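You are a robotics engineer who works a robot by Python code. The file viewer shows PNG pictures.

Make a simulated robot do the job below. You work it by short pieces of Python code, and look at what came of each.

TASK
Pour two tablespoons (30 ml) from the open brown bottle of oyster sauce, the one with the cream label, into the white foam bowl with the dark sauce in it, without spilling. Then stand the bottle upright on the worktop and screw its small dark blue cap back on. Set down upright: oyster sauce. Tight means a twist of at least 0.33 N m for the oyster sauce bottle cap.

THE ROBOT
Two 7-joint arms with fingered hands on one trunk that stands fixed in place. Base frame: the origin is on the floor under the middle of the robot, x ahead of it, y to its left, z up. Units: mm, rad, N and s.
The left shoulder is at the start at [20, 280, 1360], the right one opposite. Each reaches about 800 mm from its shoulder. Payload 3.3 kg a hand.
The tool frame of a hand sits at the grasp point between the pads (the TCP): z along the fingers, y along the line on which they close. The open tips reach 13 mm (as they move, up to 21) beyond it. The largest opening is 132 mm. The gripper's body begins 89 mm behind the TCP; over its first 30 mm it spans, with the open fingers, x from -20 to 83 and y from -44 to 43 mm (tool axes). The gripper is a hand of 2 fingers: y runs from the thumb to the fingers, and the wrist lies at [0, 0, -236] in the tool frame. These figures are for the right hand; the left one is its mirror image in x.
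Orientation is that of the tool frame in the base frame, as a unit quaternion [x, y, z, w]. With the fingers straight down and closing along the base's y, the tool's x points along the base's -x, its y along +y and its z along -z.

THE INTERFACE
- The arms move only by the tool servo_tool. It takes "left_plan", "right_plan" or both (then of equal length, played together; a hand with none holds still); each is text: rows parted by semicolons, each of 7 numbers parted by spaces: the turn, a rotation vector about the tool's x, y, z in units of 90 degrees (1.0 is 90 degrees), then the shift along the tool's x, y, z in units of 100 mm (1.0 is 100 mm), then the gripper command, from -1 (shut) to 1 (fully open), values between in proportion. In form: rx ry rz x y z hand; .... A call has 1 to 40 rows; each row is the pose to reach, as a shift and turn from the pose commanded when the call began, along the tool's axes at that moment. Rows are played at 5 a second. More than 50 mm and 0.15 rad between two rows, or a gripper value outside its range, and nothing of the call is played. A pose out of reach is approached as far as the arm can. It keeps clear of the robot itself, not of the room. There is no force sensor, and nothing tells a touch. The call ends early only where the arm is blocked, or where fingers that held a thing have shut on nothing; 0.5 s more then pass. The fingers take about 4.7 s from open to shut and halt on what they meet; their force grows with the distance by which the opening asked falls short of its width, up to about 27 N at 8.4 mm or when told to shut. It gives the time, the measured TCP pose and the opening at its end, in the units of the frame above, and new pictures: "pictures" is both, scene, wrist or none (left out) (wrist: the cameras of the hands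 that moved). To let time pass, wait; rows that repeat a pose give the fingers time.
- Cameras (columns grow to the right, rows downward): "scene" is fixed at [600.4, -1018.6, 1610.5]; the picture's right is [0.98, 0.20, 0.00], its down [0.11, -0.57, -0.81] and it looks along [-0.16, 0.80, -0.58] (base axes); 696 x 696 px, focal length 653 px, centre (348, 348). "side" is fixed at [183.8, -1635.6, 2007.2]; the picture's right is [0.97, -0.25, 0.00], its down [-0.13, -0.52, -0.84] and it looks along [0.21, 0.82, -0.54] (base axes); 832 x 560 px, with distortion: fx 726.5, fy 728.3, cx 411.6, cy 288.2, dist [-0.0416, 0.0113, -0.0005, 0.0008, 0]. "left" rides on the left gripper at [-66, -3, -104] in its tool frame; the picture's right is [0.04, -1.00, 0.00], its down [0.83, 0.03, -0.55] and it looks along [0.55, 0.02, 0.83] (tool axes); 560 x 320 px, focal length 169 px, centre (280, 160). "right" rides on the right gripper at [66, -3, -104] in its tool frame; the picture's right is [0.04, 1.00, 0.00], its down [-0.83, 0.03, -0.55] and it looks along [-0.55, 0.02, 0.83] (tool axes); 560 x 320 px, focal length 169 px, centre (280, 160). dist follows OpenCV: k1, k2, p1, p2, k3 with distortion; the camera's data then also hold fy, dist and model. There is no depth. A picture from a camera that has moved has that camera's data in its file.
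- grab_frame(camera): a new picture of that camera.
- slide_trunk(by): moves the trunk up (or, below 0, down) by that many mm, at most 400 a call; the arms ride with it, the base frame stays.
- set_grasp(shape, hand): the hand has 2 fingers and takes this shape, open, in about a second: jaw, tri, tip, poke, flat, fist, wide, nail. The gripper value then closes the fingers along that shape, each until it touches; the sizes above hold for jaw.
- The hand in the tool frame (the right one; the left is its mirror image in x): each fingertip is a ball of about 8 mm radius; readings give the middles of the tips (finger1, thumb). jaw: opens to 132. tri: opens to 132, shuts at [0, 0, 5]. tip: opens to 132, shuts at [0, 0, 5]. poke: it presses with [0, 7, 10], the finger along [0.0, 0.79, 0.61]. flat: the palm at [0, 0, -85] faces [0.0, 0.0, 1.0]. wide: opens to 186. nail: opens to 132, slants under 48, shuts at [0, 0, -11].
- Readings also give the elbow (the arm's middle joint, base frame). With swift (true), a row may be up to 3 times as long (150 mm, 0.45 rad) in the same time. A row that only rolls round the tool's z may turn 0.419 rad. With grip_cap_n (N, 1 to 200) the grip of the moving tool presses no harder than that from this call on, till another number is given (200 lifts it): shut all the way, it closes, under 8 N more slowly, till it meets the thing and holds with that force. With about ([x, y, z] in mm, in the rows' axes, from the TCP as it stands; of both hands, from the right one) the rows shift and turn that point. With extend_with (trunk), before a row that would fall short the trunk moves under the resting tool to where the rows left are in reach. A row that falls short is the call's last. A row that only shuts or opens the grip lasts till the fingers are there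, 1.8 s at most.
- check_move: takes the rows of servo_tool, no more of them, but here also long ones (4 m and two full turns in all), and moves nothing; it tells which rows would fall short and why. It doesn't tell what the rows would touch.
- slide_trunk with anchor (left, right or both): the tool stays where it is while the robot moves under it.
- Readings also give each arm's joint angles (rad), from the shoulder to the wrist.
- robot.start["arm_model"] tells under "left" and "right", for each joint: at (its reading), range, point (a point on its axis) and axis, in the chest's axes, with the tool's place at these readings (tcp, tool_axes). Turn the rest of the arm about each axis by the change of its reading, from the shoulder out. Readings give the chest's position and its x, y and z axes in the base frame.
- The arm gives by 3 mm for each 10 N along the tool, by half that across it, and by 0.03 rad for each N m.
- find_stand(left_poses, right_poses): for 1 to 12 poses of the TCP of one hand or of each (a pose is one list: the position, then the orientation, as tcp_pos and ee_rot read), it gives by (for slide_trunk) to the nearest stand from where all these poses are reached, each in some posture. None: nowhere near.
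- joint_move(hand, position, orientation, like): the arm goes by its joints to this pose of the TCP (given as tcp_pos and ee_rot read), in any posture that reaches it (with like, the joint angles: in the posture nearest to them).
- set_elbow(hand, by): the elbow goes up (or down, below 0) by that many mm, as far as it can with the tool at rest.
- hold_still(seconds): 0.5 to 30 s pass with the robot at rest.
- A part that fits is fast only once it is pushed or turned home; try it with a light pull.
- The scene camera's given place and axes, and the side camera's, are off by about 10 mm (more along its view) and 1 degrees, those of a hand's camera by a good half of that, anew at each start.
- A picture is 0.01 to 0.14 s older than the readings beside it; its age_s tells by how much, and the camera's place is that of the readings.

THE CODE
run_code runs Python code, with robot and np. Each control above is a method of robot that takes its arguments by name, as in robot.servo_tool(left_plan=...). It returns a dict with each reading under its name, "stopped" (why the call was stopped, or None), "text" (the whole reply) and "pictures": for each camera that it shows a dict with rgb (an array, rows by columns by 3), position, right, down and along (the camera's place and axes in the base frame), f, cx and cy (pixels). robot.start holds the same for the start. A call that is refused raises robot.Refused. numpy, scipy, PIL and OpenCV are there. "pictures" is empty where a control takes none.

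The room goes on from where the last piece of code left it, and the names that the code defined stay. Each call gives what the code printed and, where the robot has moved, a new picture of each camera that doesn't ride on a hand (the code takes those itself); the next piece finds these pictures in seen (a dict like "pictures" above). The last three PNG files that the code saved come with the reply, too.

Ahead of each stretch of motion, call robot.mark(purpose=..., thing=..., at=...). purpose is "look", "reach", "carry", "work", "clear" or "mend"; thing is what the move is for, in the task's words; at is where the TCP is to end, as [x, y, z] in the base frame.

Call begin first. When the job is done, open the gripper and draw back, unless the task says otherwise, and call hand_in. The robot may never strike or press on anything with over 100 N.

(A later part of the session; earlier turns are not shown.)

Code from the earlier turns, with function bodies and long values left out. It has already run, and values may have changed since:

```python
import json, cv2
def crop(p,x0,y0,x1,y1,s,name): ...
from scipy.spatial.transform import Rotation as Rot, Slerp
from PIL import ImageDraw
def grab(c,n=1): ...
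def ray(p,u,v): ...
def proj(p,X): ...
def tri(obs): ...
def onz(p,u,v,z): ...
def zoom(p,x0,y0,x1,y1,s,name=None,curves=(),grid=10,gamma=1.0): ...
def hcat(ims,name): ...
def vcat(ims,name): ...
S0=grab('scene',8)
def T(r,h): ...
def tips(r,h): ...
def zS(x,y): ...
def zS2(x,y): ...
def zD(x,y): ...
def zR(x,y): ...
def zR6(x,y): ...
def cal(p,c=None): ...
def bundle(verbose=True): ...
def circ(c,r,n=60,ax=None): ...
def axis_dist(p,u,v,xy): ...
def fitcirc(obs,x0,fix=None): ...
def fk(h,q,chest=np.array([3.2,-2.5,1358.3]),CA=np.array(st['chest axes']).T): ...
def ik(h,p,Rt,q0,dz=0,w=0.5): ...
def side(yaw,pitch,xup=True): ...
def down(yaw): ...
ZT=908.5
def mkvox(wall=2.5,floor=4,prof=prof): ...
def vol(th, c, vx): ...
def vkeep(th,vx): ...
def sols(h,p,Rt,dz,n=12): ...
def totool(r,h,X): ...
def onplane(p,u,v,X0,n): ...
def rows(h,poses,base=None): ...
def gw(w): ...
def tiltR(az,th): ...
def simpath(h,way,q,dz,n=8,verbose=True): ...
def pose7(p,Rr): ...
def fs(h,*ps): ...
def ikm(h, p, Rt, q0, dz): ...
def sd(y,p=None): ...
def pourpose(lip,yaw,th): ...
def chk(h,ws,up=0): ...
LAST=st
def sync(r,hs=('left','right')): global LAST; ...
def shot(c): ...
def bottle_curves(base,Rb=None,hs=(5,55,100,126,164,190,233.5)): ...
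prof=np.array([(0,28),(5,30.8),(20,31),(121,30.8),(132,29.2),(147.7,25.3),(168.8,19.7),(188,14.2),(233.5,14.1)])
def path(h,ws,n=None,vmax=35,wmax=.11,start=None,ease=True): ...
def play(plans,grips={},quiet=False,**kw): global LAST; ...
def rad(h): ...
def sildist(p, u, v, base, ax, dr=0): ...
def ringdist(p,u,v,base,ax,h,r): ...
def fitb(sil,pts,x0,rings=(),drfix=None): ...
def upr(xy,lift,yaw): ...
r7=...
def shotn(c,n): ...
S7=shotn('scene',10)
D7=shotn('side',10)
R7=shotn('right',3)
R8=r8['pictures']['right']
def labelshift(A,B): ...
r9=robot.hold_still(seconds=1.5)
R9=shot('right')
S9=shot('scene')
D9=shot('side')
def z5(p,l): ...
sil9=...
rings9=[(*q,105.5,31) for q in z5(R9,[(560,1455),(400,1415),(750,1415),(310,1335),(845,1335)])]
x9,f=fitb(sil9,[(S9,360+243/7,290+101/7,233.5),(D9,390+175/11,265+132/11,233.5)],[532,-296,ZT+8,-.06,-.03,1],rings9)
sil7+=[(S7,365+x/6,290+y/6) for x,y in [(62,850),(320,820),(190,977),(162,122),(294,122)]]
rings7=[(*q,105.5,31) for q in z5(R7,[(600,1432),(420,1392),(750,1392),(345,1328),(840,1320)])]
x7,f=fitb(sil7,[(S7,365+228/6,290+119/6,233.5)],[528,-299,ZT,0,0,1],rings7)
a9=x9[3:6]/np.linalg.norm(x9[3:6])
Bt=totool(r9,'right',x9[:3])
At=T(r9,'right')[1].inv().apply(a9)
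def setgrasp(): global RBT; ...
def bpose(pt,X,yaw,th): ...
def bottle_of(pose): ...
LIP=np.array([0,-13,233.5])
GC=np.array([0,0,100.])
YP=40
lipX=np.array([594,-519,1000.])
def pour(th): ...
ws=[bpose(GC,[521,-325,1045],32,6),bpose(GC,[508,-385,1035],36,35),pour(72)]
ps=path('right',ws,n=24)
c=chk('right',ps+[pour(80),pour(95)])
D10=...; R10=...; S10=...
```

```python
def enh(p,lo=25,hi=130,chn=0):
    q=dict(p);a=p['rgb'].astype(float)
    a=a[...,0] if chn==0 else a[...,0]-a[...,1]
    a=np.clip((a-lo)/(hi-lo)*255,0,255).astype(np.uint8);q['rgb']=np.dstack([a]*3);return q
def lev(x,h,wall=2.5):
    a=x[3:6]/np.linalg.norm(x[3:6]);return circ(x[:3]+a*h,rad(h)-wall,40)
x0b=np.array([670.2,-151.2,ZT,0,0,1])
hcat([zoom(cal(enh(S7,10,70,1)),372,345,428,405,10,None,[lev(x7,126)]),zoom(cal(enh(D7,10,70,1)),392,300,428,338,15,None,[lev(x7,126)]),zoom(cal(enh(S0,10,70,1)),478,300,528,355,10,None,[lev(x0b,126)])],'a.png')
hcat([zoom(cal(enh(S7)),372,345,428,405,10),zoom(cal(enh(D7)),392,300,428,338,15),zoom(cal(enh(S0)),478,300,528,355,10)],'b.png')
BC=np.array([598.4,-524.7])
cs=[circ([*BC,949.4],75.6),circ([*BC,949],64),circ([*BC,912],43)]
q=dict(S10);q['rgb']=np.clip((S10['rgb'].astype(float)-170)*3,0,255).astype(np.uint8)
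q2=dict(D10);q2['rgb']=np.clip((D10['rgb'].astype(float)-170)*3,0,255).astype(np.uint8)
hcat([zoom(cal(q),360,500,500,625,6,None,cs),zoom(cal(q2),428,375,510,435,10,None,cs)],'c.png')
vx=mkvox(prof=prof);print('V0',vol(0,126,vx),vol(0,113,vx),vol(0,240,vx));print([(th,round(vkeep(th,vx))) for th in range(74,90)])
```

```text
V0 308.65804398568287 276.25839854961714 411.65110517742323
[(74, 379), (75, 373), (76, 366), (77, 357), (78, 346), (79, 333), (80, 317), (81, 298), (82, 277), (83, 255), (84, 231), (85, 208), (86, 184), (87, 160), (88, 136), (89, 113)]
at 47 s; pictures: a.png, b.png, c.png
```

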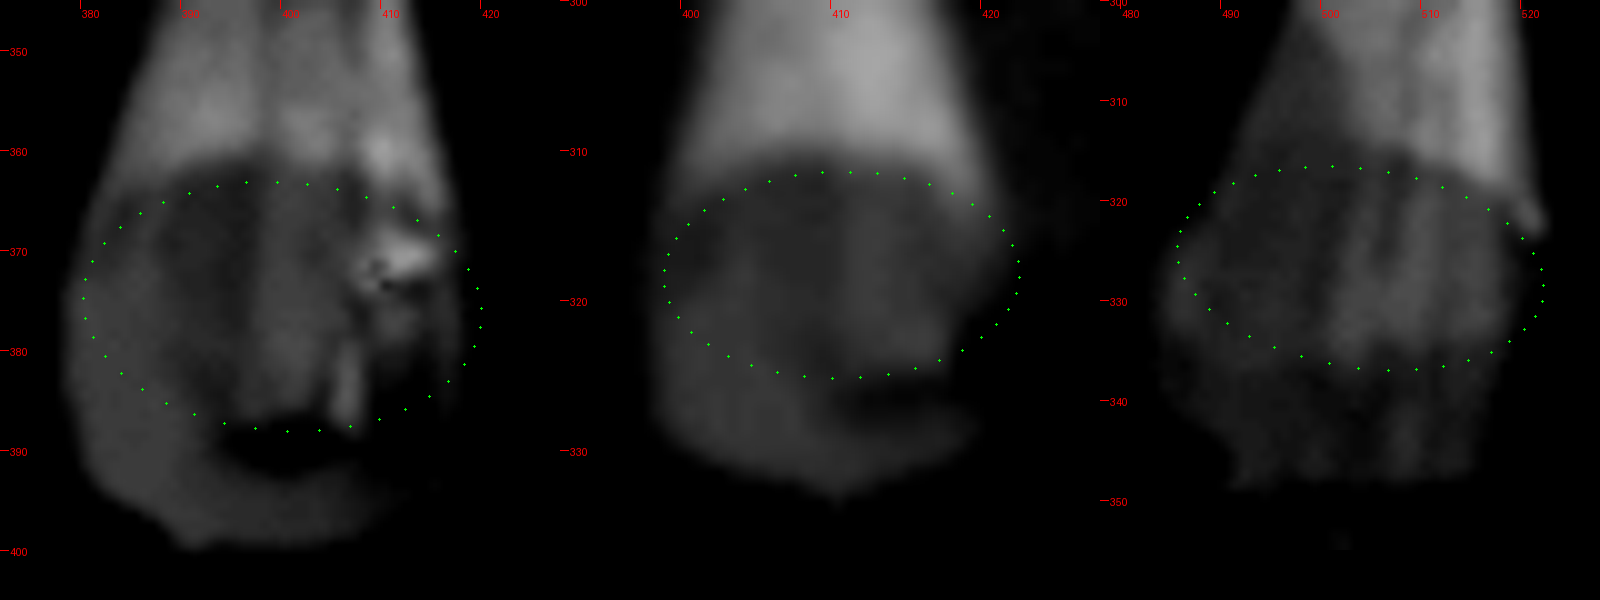

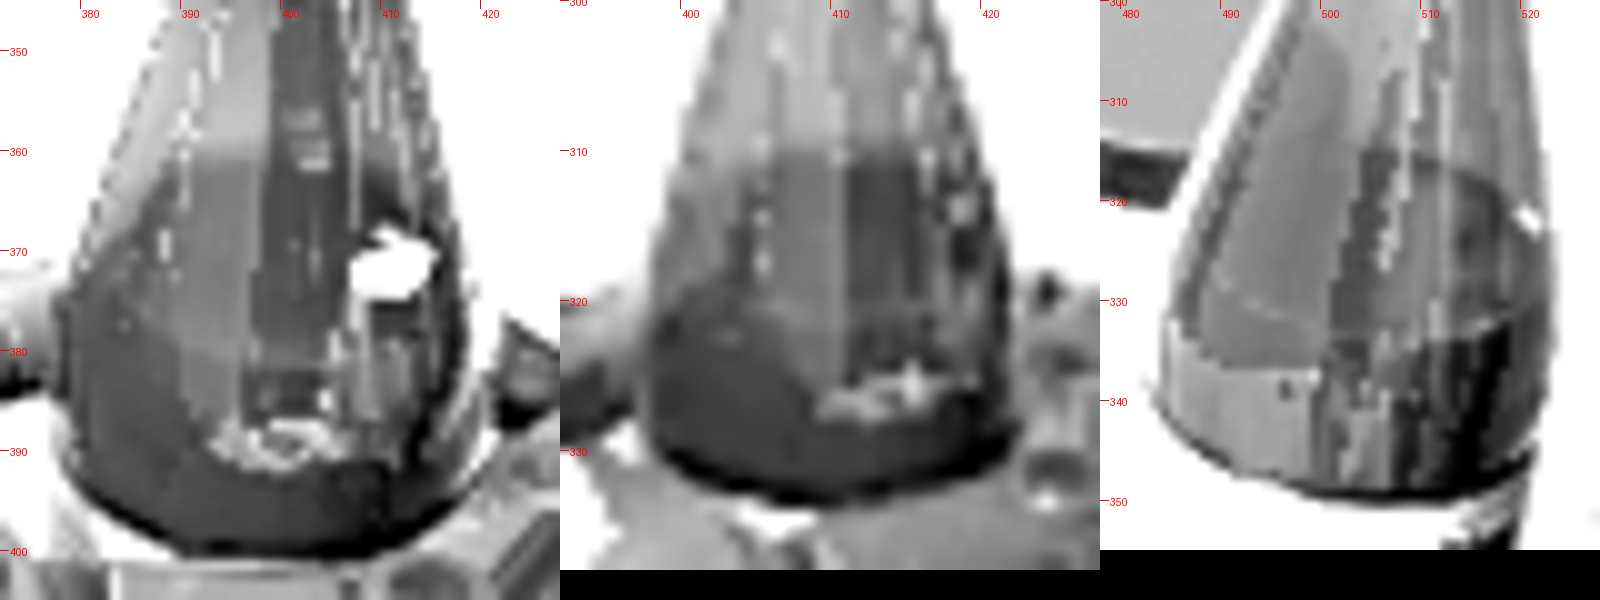

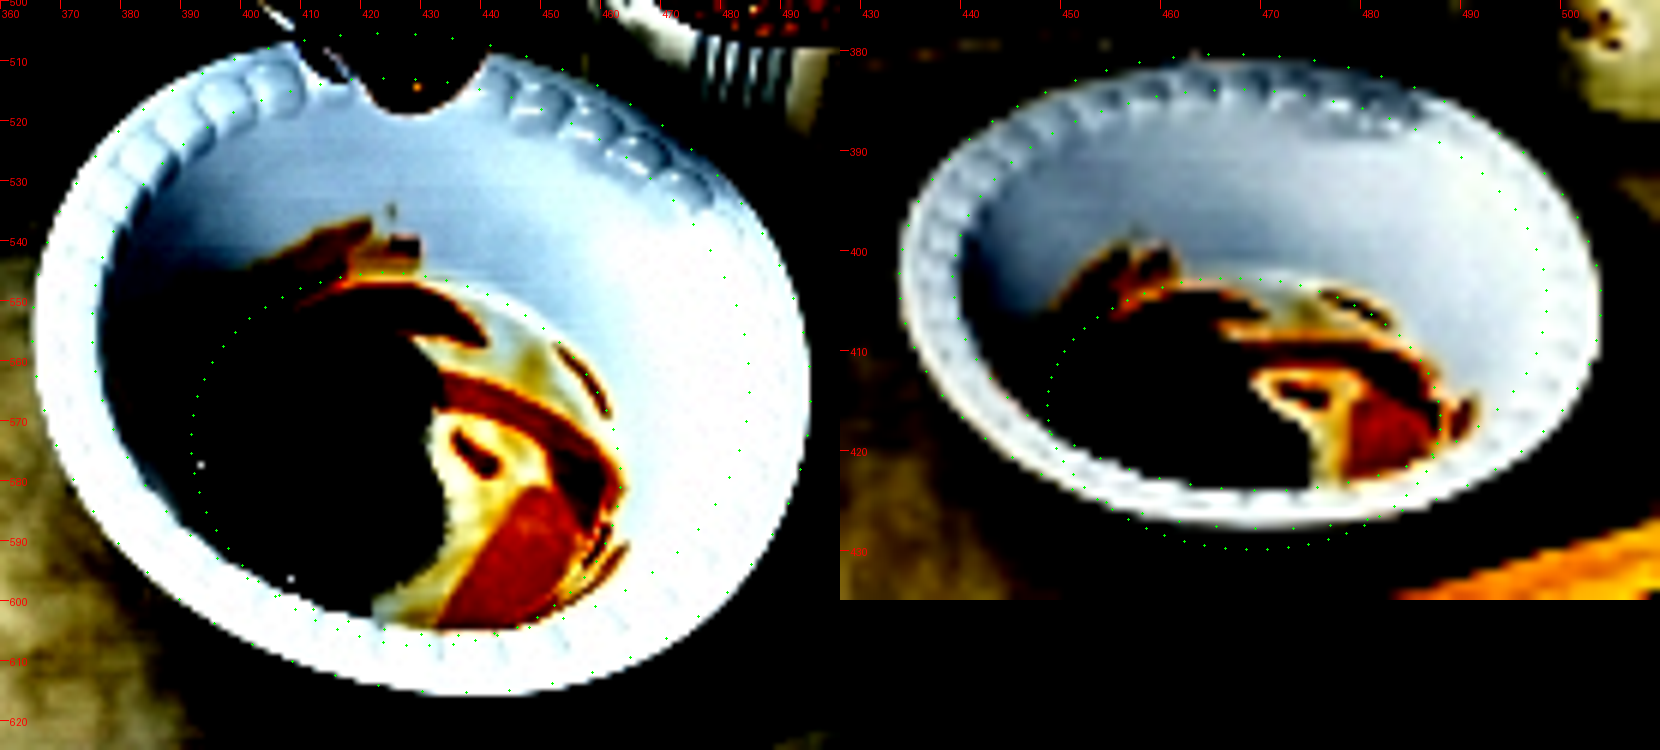

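```python
LOG=[]
ref=S10['rgb'].astype(float)
def newdark(S):
    a=S['rgb'].astype(float)[533:606,395:470,2];b=ref[533:606,395:470,2]
    return int(((b>120)&(a<.55*b)).sum())
TH=72.
def tilt_to(th,n):
    global TH
    r=play({'right':[pour(x) for x in np.linspace(TH,th,n+1)[1:]]},quiet=True,pictures='scene');TH=th
    S=r['pictures']['scene'];b,Rb=bottle_of(T(r,'right'));tm=np.degrees(np.arccos(Rb.apply([0,0,1])[2]))
    LOG.append((r['t'],th,S,r));print('t %.1f cmd %.1f meas %.2f dark %d w %.1f'%(r['t'],th,tm,newdark(S),r['right_width']));return S
robot.mark(purpose='work',thing='pour oyster sauce into the white foam bowl',at=list(map(float,pour(82)[0])))
S=tilt_to(77.5,5)
while newdark(S)<6 and TH<82.4 and not LAST['stopped']:
    S=tilt_to(TH+1.,2)
def sheet(items,name,box=(370,470,500,620),s=4,cols=3):
    ims=[]
    for t,th,S,r in items:
        im=zoom(S,*box,s,grid=0,gamma=.8);ImageDraw.Draw(im).text((4,4),'t %.1f th %.1f'%(t,th),fill=(255,0,0));ims.append(im)
    vcat([hcat(ims[i:i+cols],None) for i in range(0,len(ims),cols)],name)
sheet(LOG[-6:],'a.png')
```

```text
t 48.8 cmd 77.5 meas 77.52 dark 0 w 10.1
t 49.5 cmd 78.5 meas 78.42 dark 0 w 10.1
t 50.1 cmd 79.5 meas 79.41 dark 0 w 10.1
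t 50.8 cmd 80.5 meas 80.54 dark 0 w 10.1
t 51.5 cmd 81.5 meas 81.67 dark 0 w 10.1
t 52.6 cmd 82.5 meas 82.62 dark 0 w 10.1
at 53 s; pictures: scene, side, a.png
```

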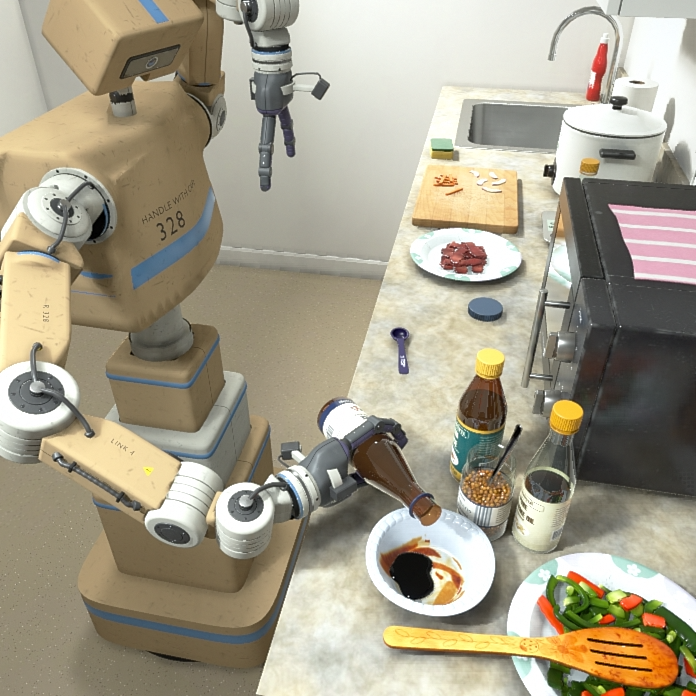

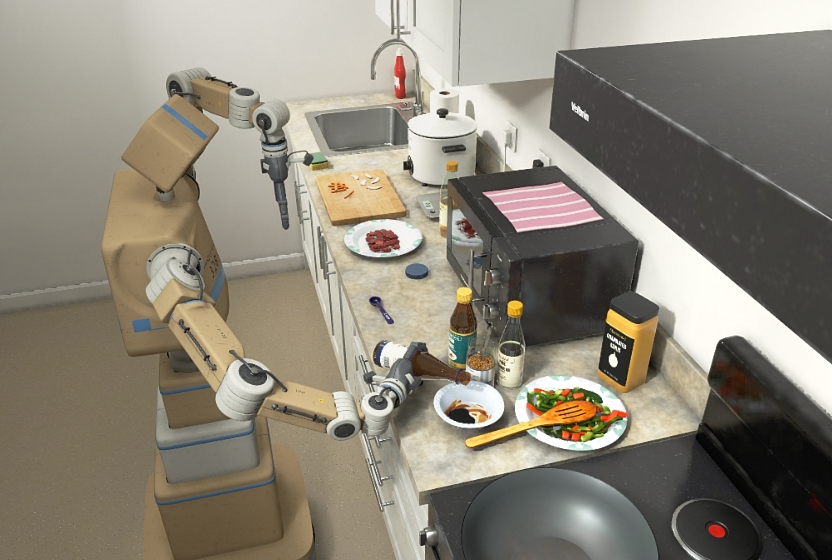

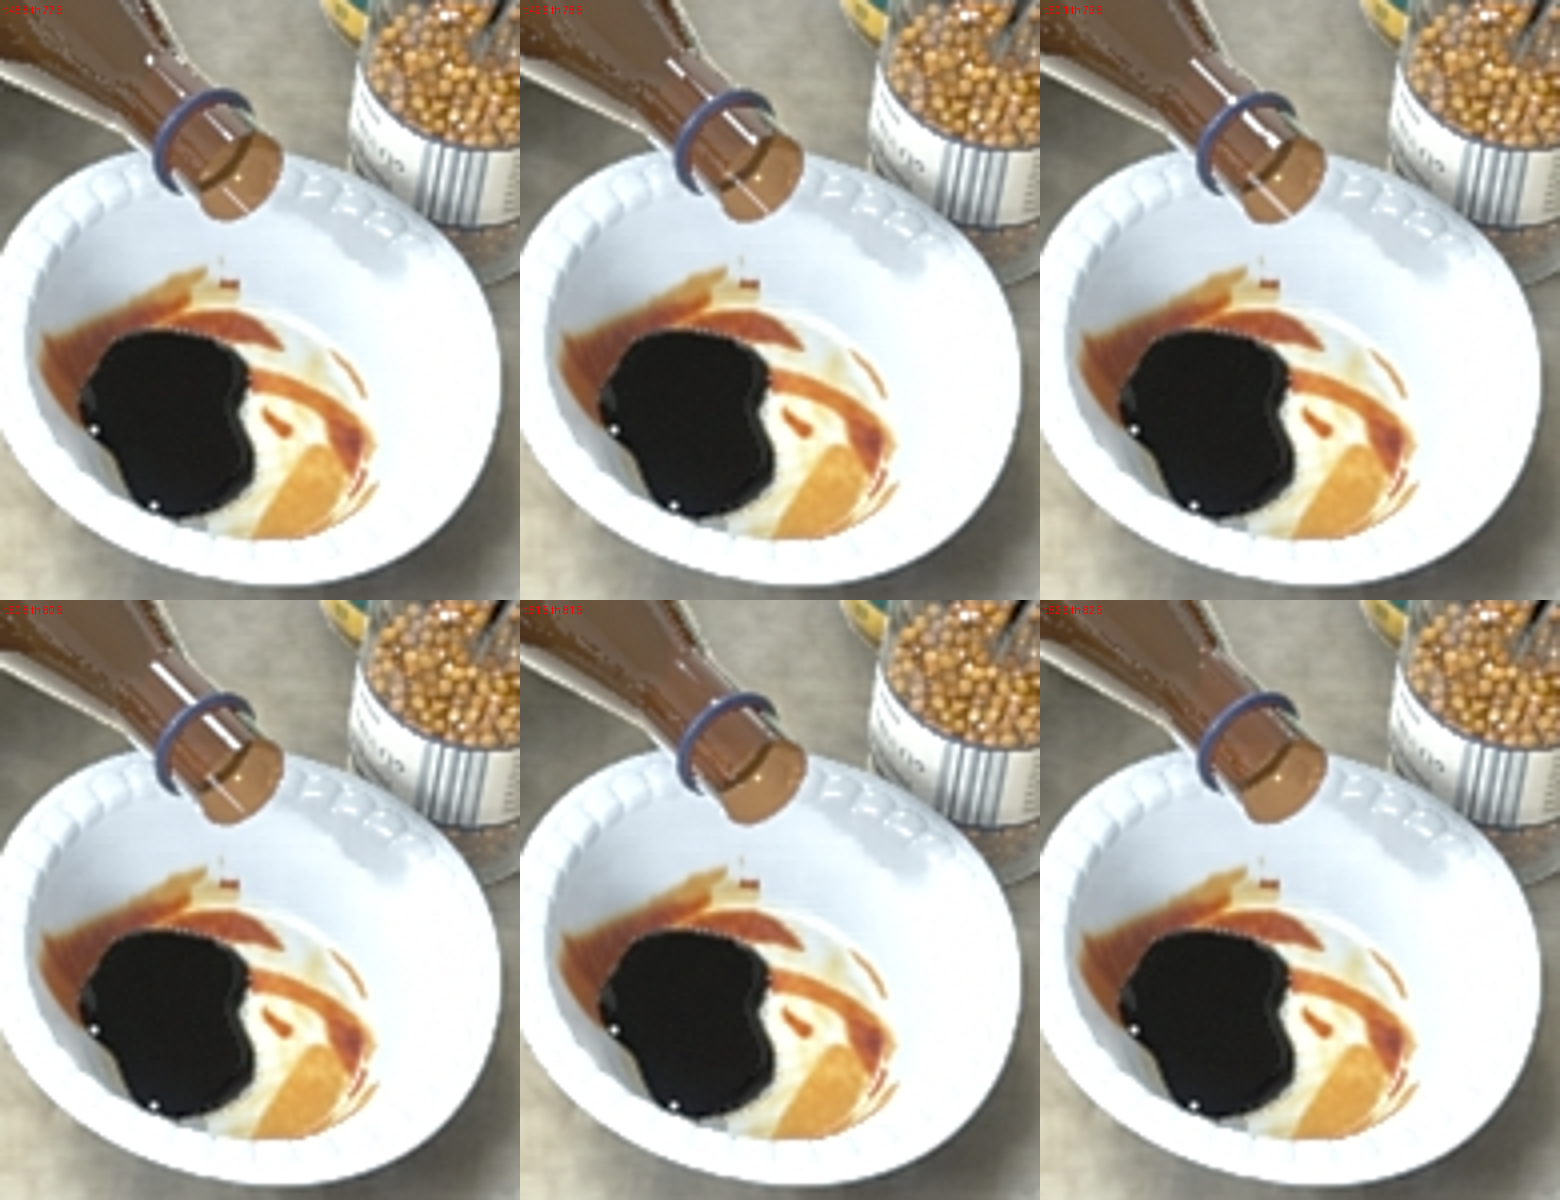

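```python
S=shot('scene');print(newdark(S));LOG.append((LAST['t']+.01,TH,S,LAST))
while newdark(S)<6 and TH<87.4 and not LAST['stopped']:
    S=tilt_to(TH+1.,3)
sheet(LOG[-6:],'a.png')
```

```text
0
t 54.9 cmd 83.5 meas 83.42 dark 0 w 10.1
t 56.2 cmd 84.5 meas 84.39 dark 0 w 10.1
t 57.4 cmd 85.5 meas 85.78 dark 0 w 10.1
t 58.9 cmd 86.5 meas 86.48 dark 0 w 10.1
t 60.2 cmd 87.5 meas 87.38 dark 0 w 10.1
at 61 s; pictures: scene, side, a.png
```

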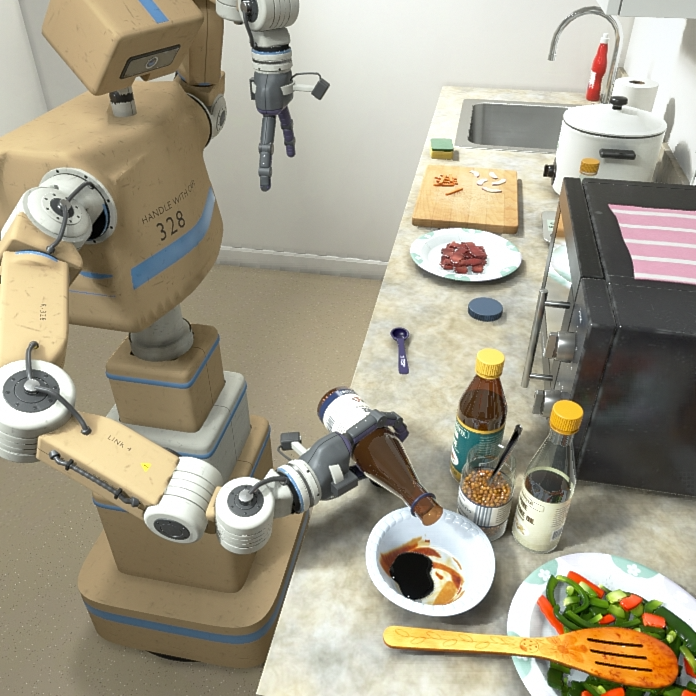

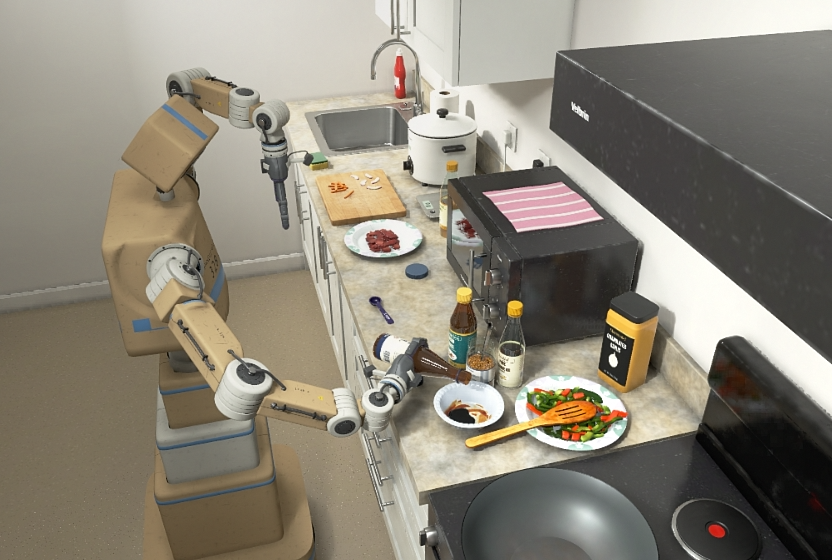

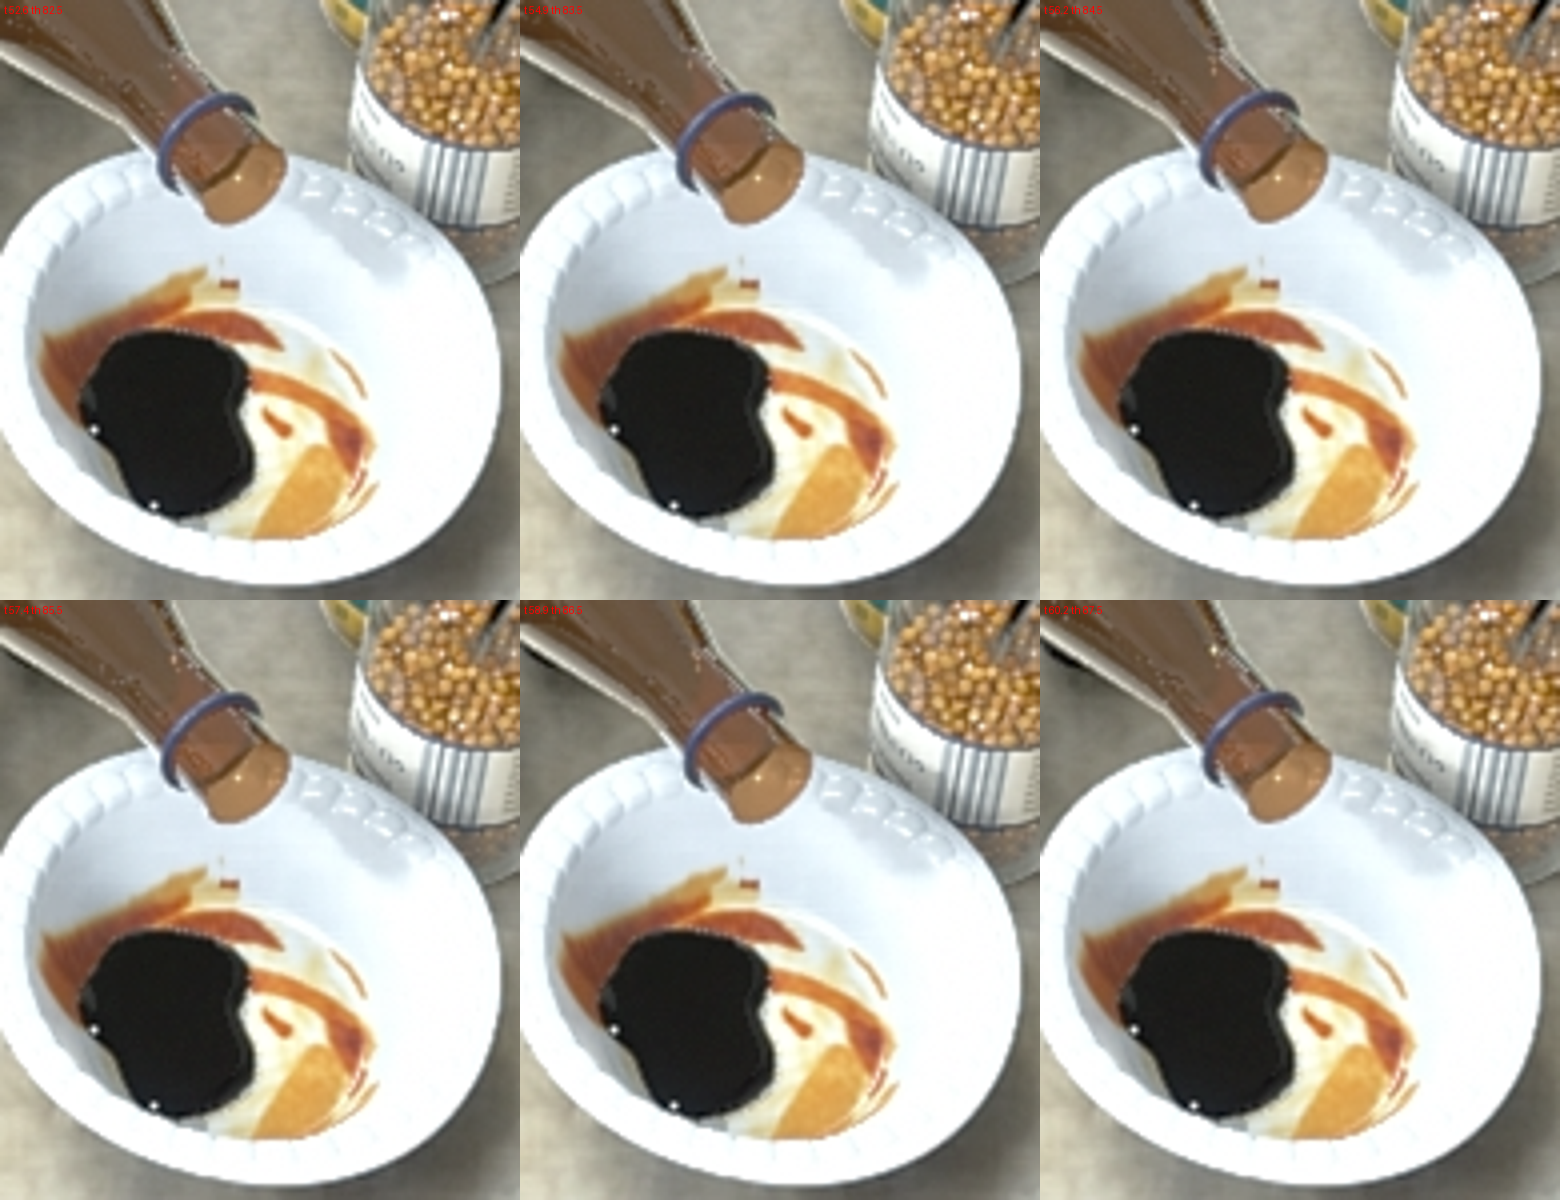

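```python
S11=shot('scene');D11=shot('side');R11=shot('right');r11=LAST;print(newdark(S11),labelshift(R10,R11))
b,Rb=bottle_of(T(r11,'right'));cs=bottle_curves(b,Rb,(0,233.5))
print([b+Rb.apply([0,-13,h]) for h in (200,215,233.5)])
hcat([zoom(cal(S11),345,420,450,540,8,None,cs,gamma=.55),zoom(cal(D11),370,325,480,400,8,None,cs,gamma=.55)],'a.png')
vcat([hcat([zoom(enh(l[2],10,90,1),385,470,450,535,6,grid=0) for l in [(0,0,S10),LOG[0],LOG[5],LOG[-1]]],None),hcat([zoom(enh(l[2],40,190,0),385,470,450,535,6,grid=0) for l in [(0,0,S10),LOG[0],LOG[5],LOG[-1]]],None)],'b.png')
chk('right',[pour(95),pour(105),pour(115),pour(125),pour(135)]);
```

```text
0 [-0.05  0.93  0.85 -0.08  0.64  0.79]
[array([ 574.92, -491.75,  998.29]), array([ 584.58, -503.21,  998.98]), array([ 596.5 , -517.34,  999.82])]
every row is in reach
right fingertips at the last pose, as now bent (base frame): [[575.0, -420.0, 1111.0], [573.0, -412.0, 1104.0]]
at 61 s; pictures: scene, side, a.png, b.png
```

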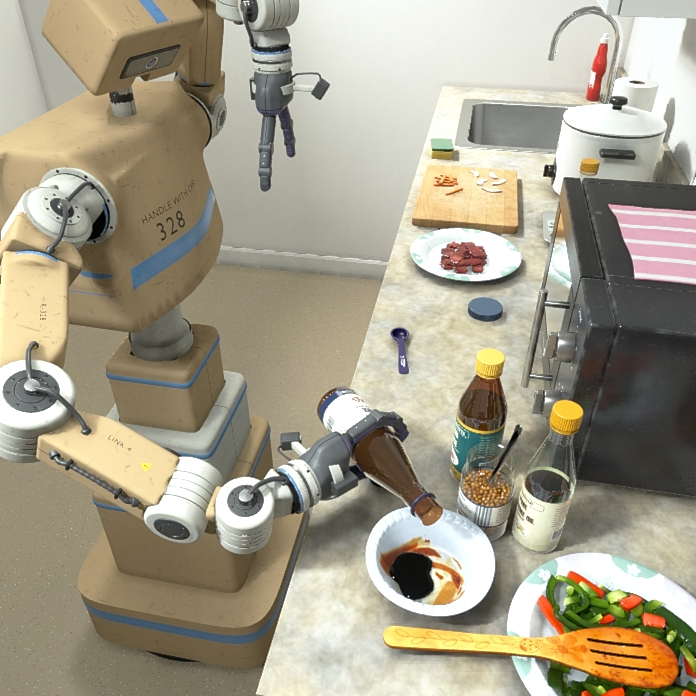

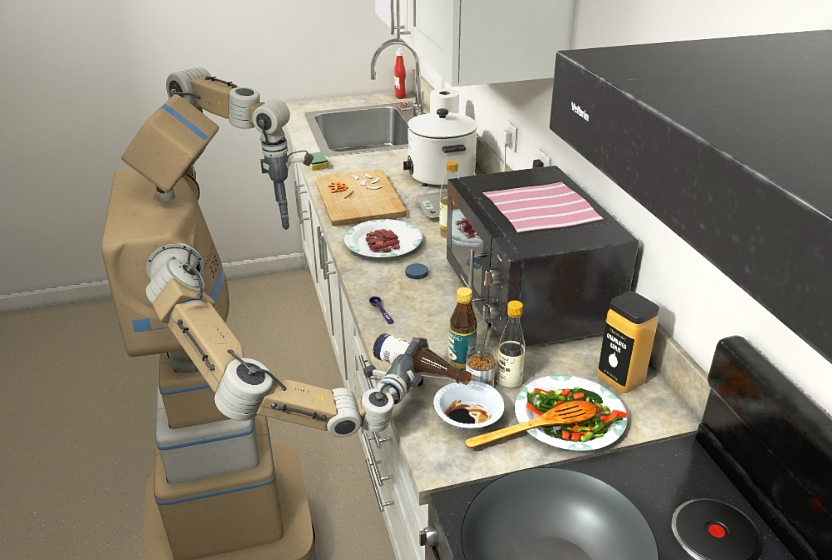

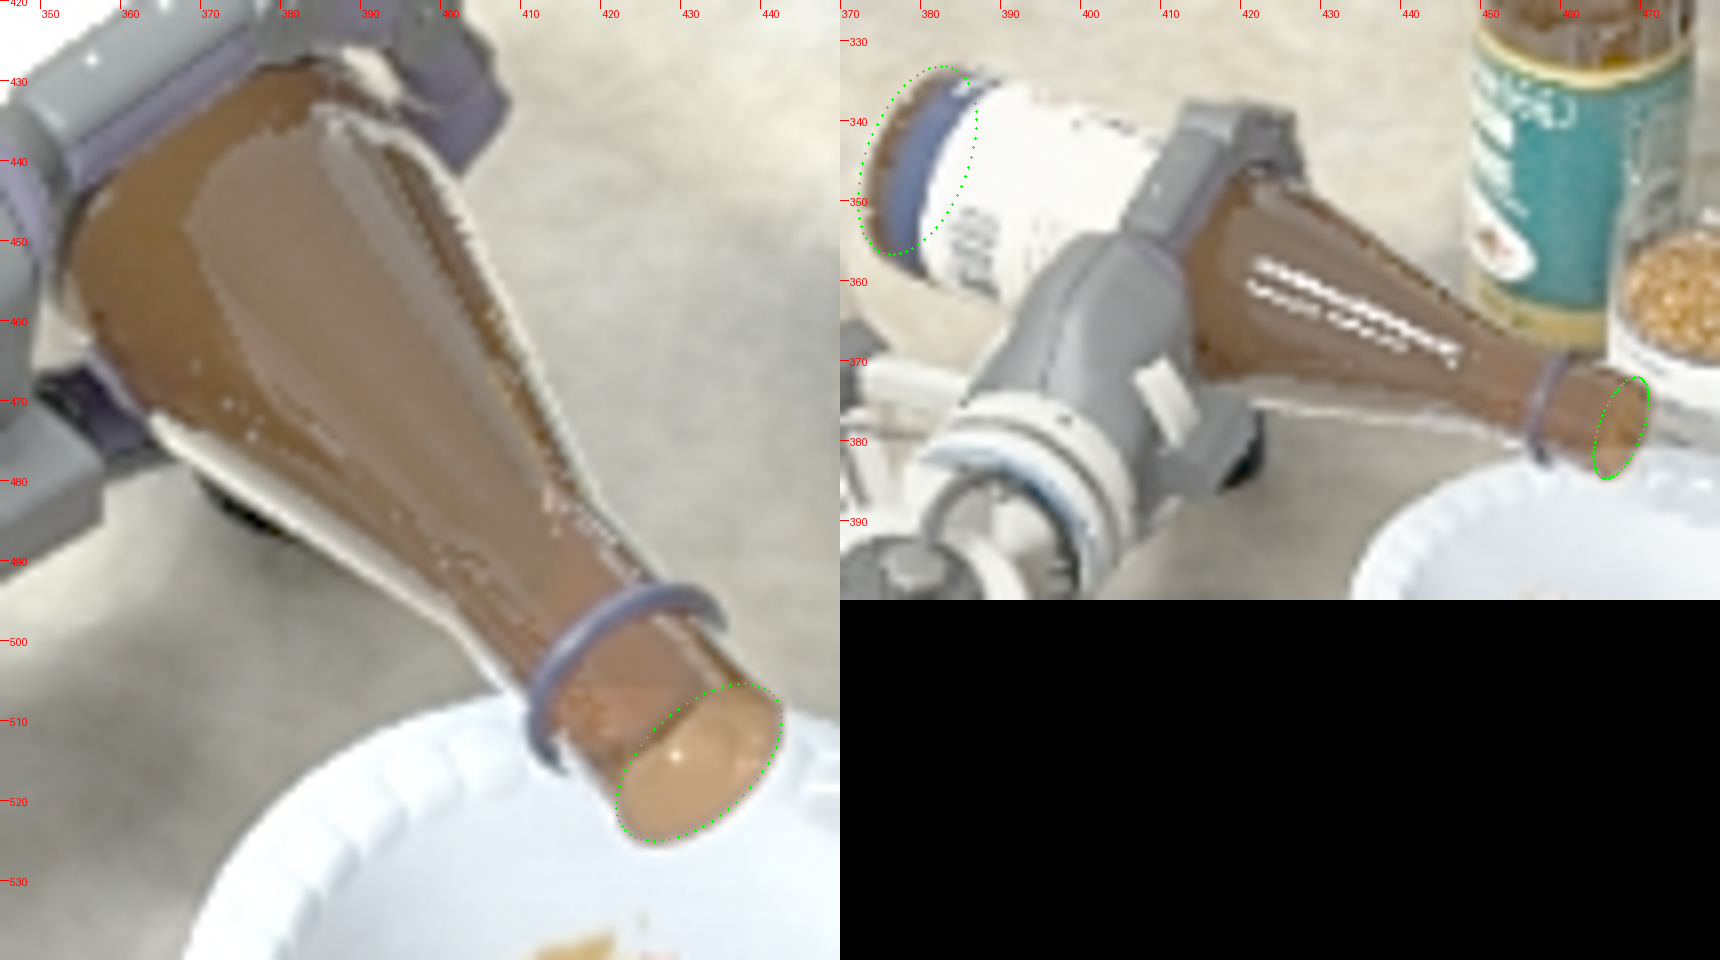

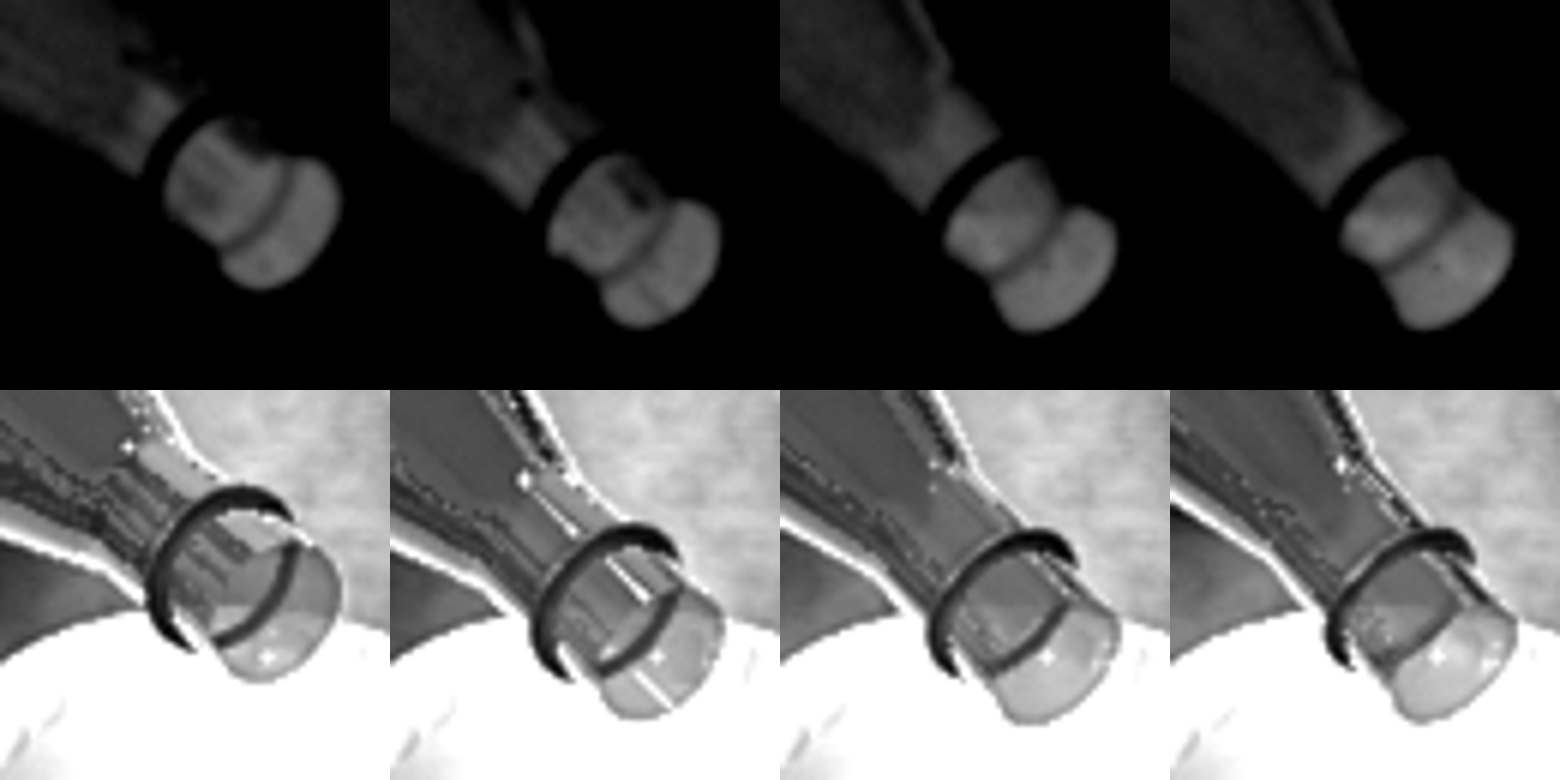

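```python
robot.mark(purpose='work',thing='pour oyster sauce into the white foam bowl',at=list(map(float,pour(100)[0])))
S=S11;n0=len(LOG)
while newdark(S)<6 and TH<108 and not LAST['stopped']:
    S=tilt_to(TH+1.5,2)
if newdark(S)>=6:
    THon=TH
    g=robot.grab_frame(camera='scene');S=g['pictures']['scene'];S['cam']='scene';LOG.append((g.get('t',LAST['t']+.3),TH,S,LAST));print(newdark(S),g.keys())
    if newdark(S)>450: S=tilt_to(TH-5,2)
sheet(LOG[-6:],'a.png')
```

```text
t 61.5 cmd 89.0 meas 89.12 dark 0 w 10.1
t 62.5 cmd 90.5 meas 90.86 dark 0 w 10.1
t 63.5 cmd 92.0 meas 92.12 dark 0 w 10.1
t 64.5 cmd 93.5 meas 93.73 dark 0 w 10.1
t 65.8 cmd 95.0 meas 94.82 dark 0 w 10.1
t 66.9 cmd 96.5 meas 96.59 dark 0 w 10.1
t 67.9 cmd 98.0 meas 98.31 dark 0 w 10.1
t 68.9 cmd 99.5 meas 99.53 dark 108 w 10.1
199 dict_keys(['stopped', 'text', 'taken', 'pictures'])
at 70 s; pictures: scene, side, a.png
```

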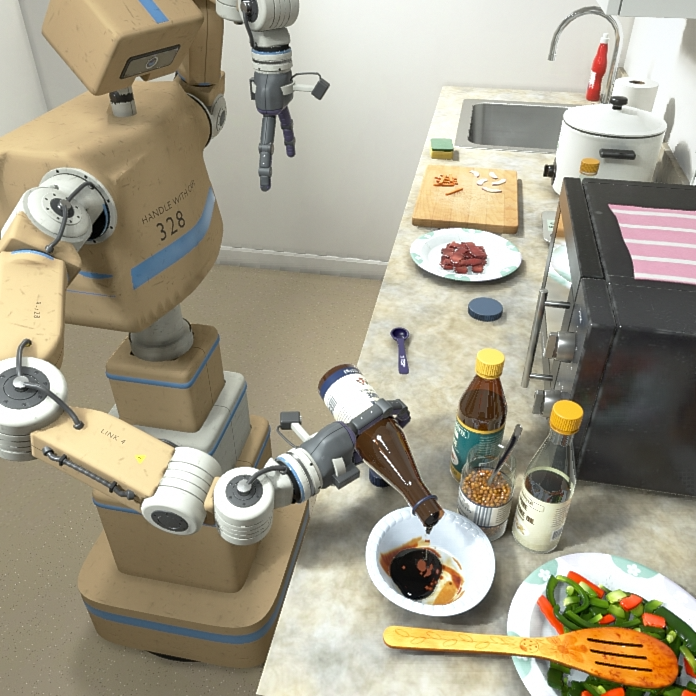

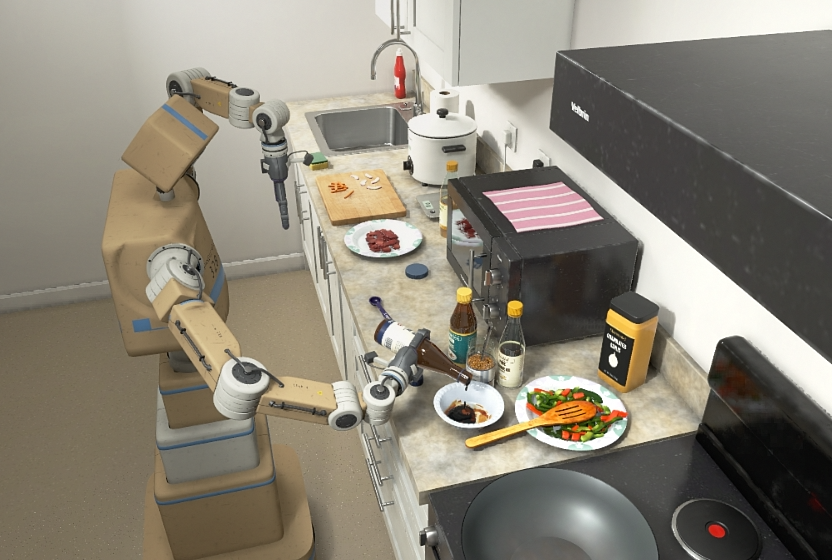

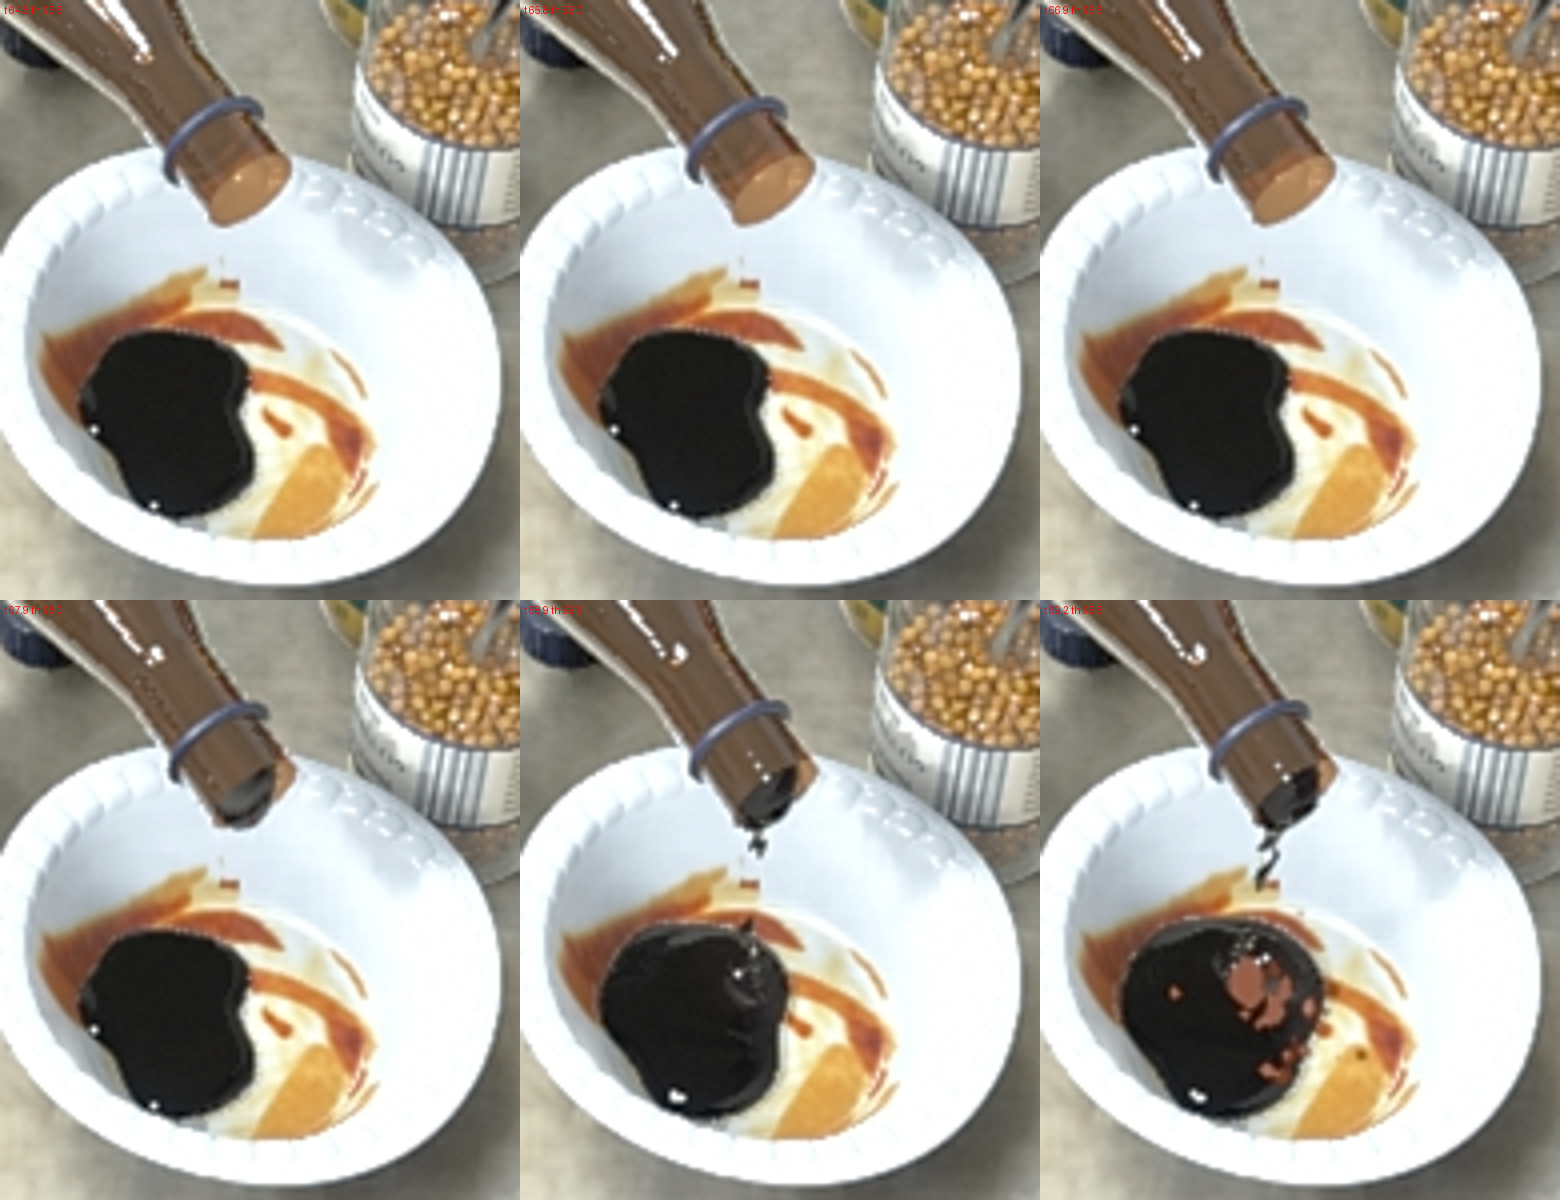

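```python
pool0=(ref.max(2)<90);roi=np.zeros(pool0.shape,bool);roi[536:608,378:478]=True;pool0&=roi
def area(S):
    a=S['rgb'][536:608,378:478].astype(np.int16);b=ref[536:608,378:478]
    m=((b[...,0]-a[...,0]>45)|pool0[536:608,378:478]).astype(np.uint8)
    return int(cv2.morphologyEx(m,cv2.MORPH_OPEN,np.ones((5,5),np.uint8)).sum())
A0=area(S10);n1=len(LOG)
def watch():
    r=play({'right':[pour(TH)]},quiet=True,pictures='scene');S=r['pictures']['scene'];LOG.append((r['t'],TH,S,r));A=area(S);print(r['t'],A,round(A/A0,3));return A
while True:
    A=watch()
    if A>1.55*A0 or LAST['t']>75.5 or LAST['stopped']:break
S=tilt_to(70,4);print(area(S))
sheet(LOG[n1:][-9:],'a.png')
```

```text
72.7 2906 1.852
t 74.4 cmd 70.0 meas 70.26 dark 797 w 10.1
3126
at 75 s; pictures: scene, side, a.png
```

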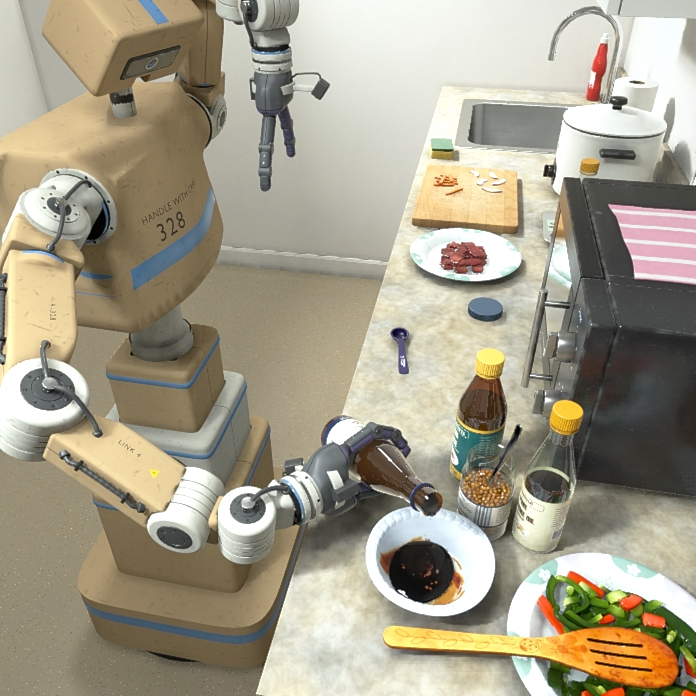

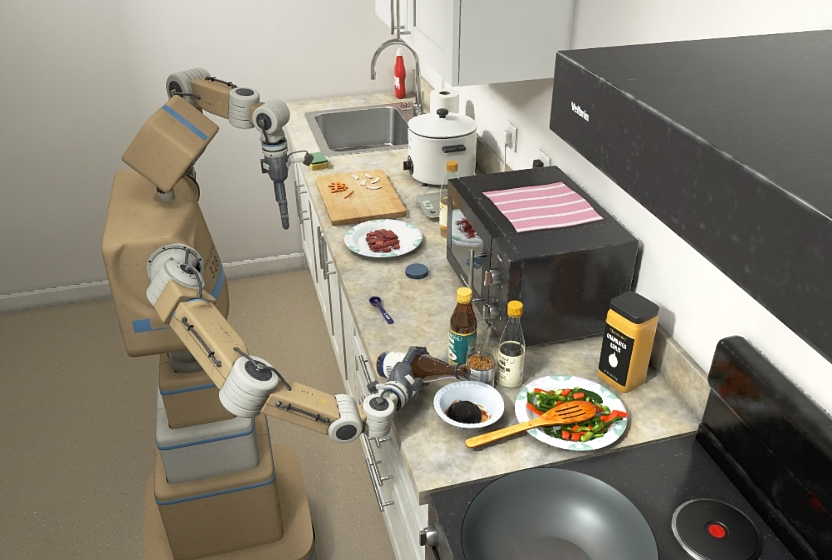

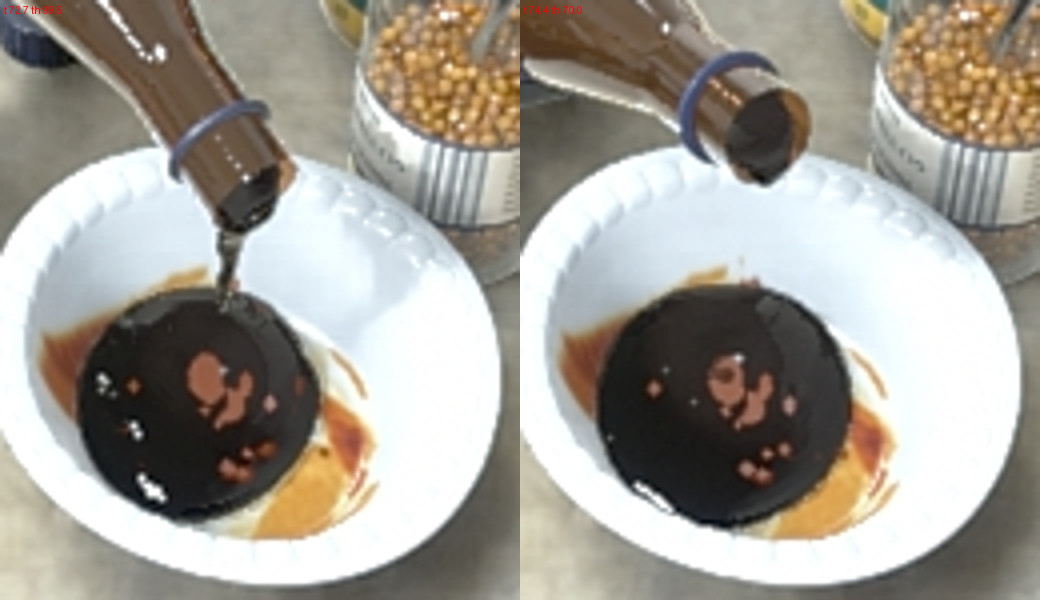

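```python
S12=shot('scene');D12=shot('side');R12=shot('right');r12=LAST
print([(l[0],area(l[2])) for l in LOG[-6:]],area(S12),labelshift(R10,R12))
hcat([zoom(S12,370,470,480,615,7,gamma=.55),zoom(D12,430,355,505,432,11,gamma=.55)],'a.png')
```

```text
[(66.9, 1569), (67.9, 1569), (68.9, 1787), (69.2, 2005), (72.7, 2906), (74.4, 3126)] 3076 [0.04 0.36 0.99 0.01 0.04 0.98]
at 76 s; pictures: a.png
```

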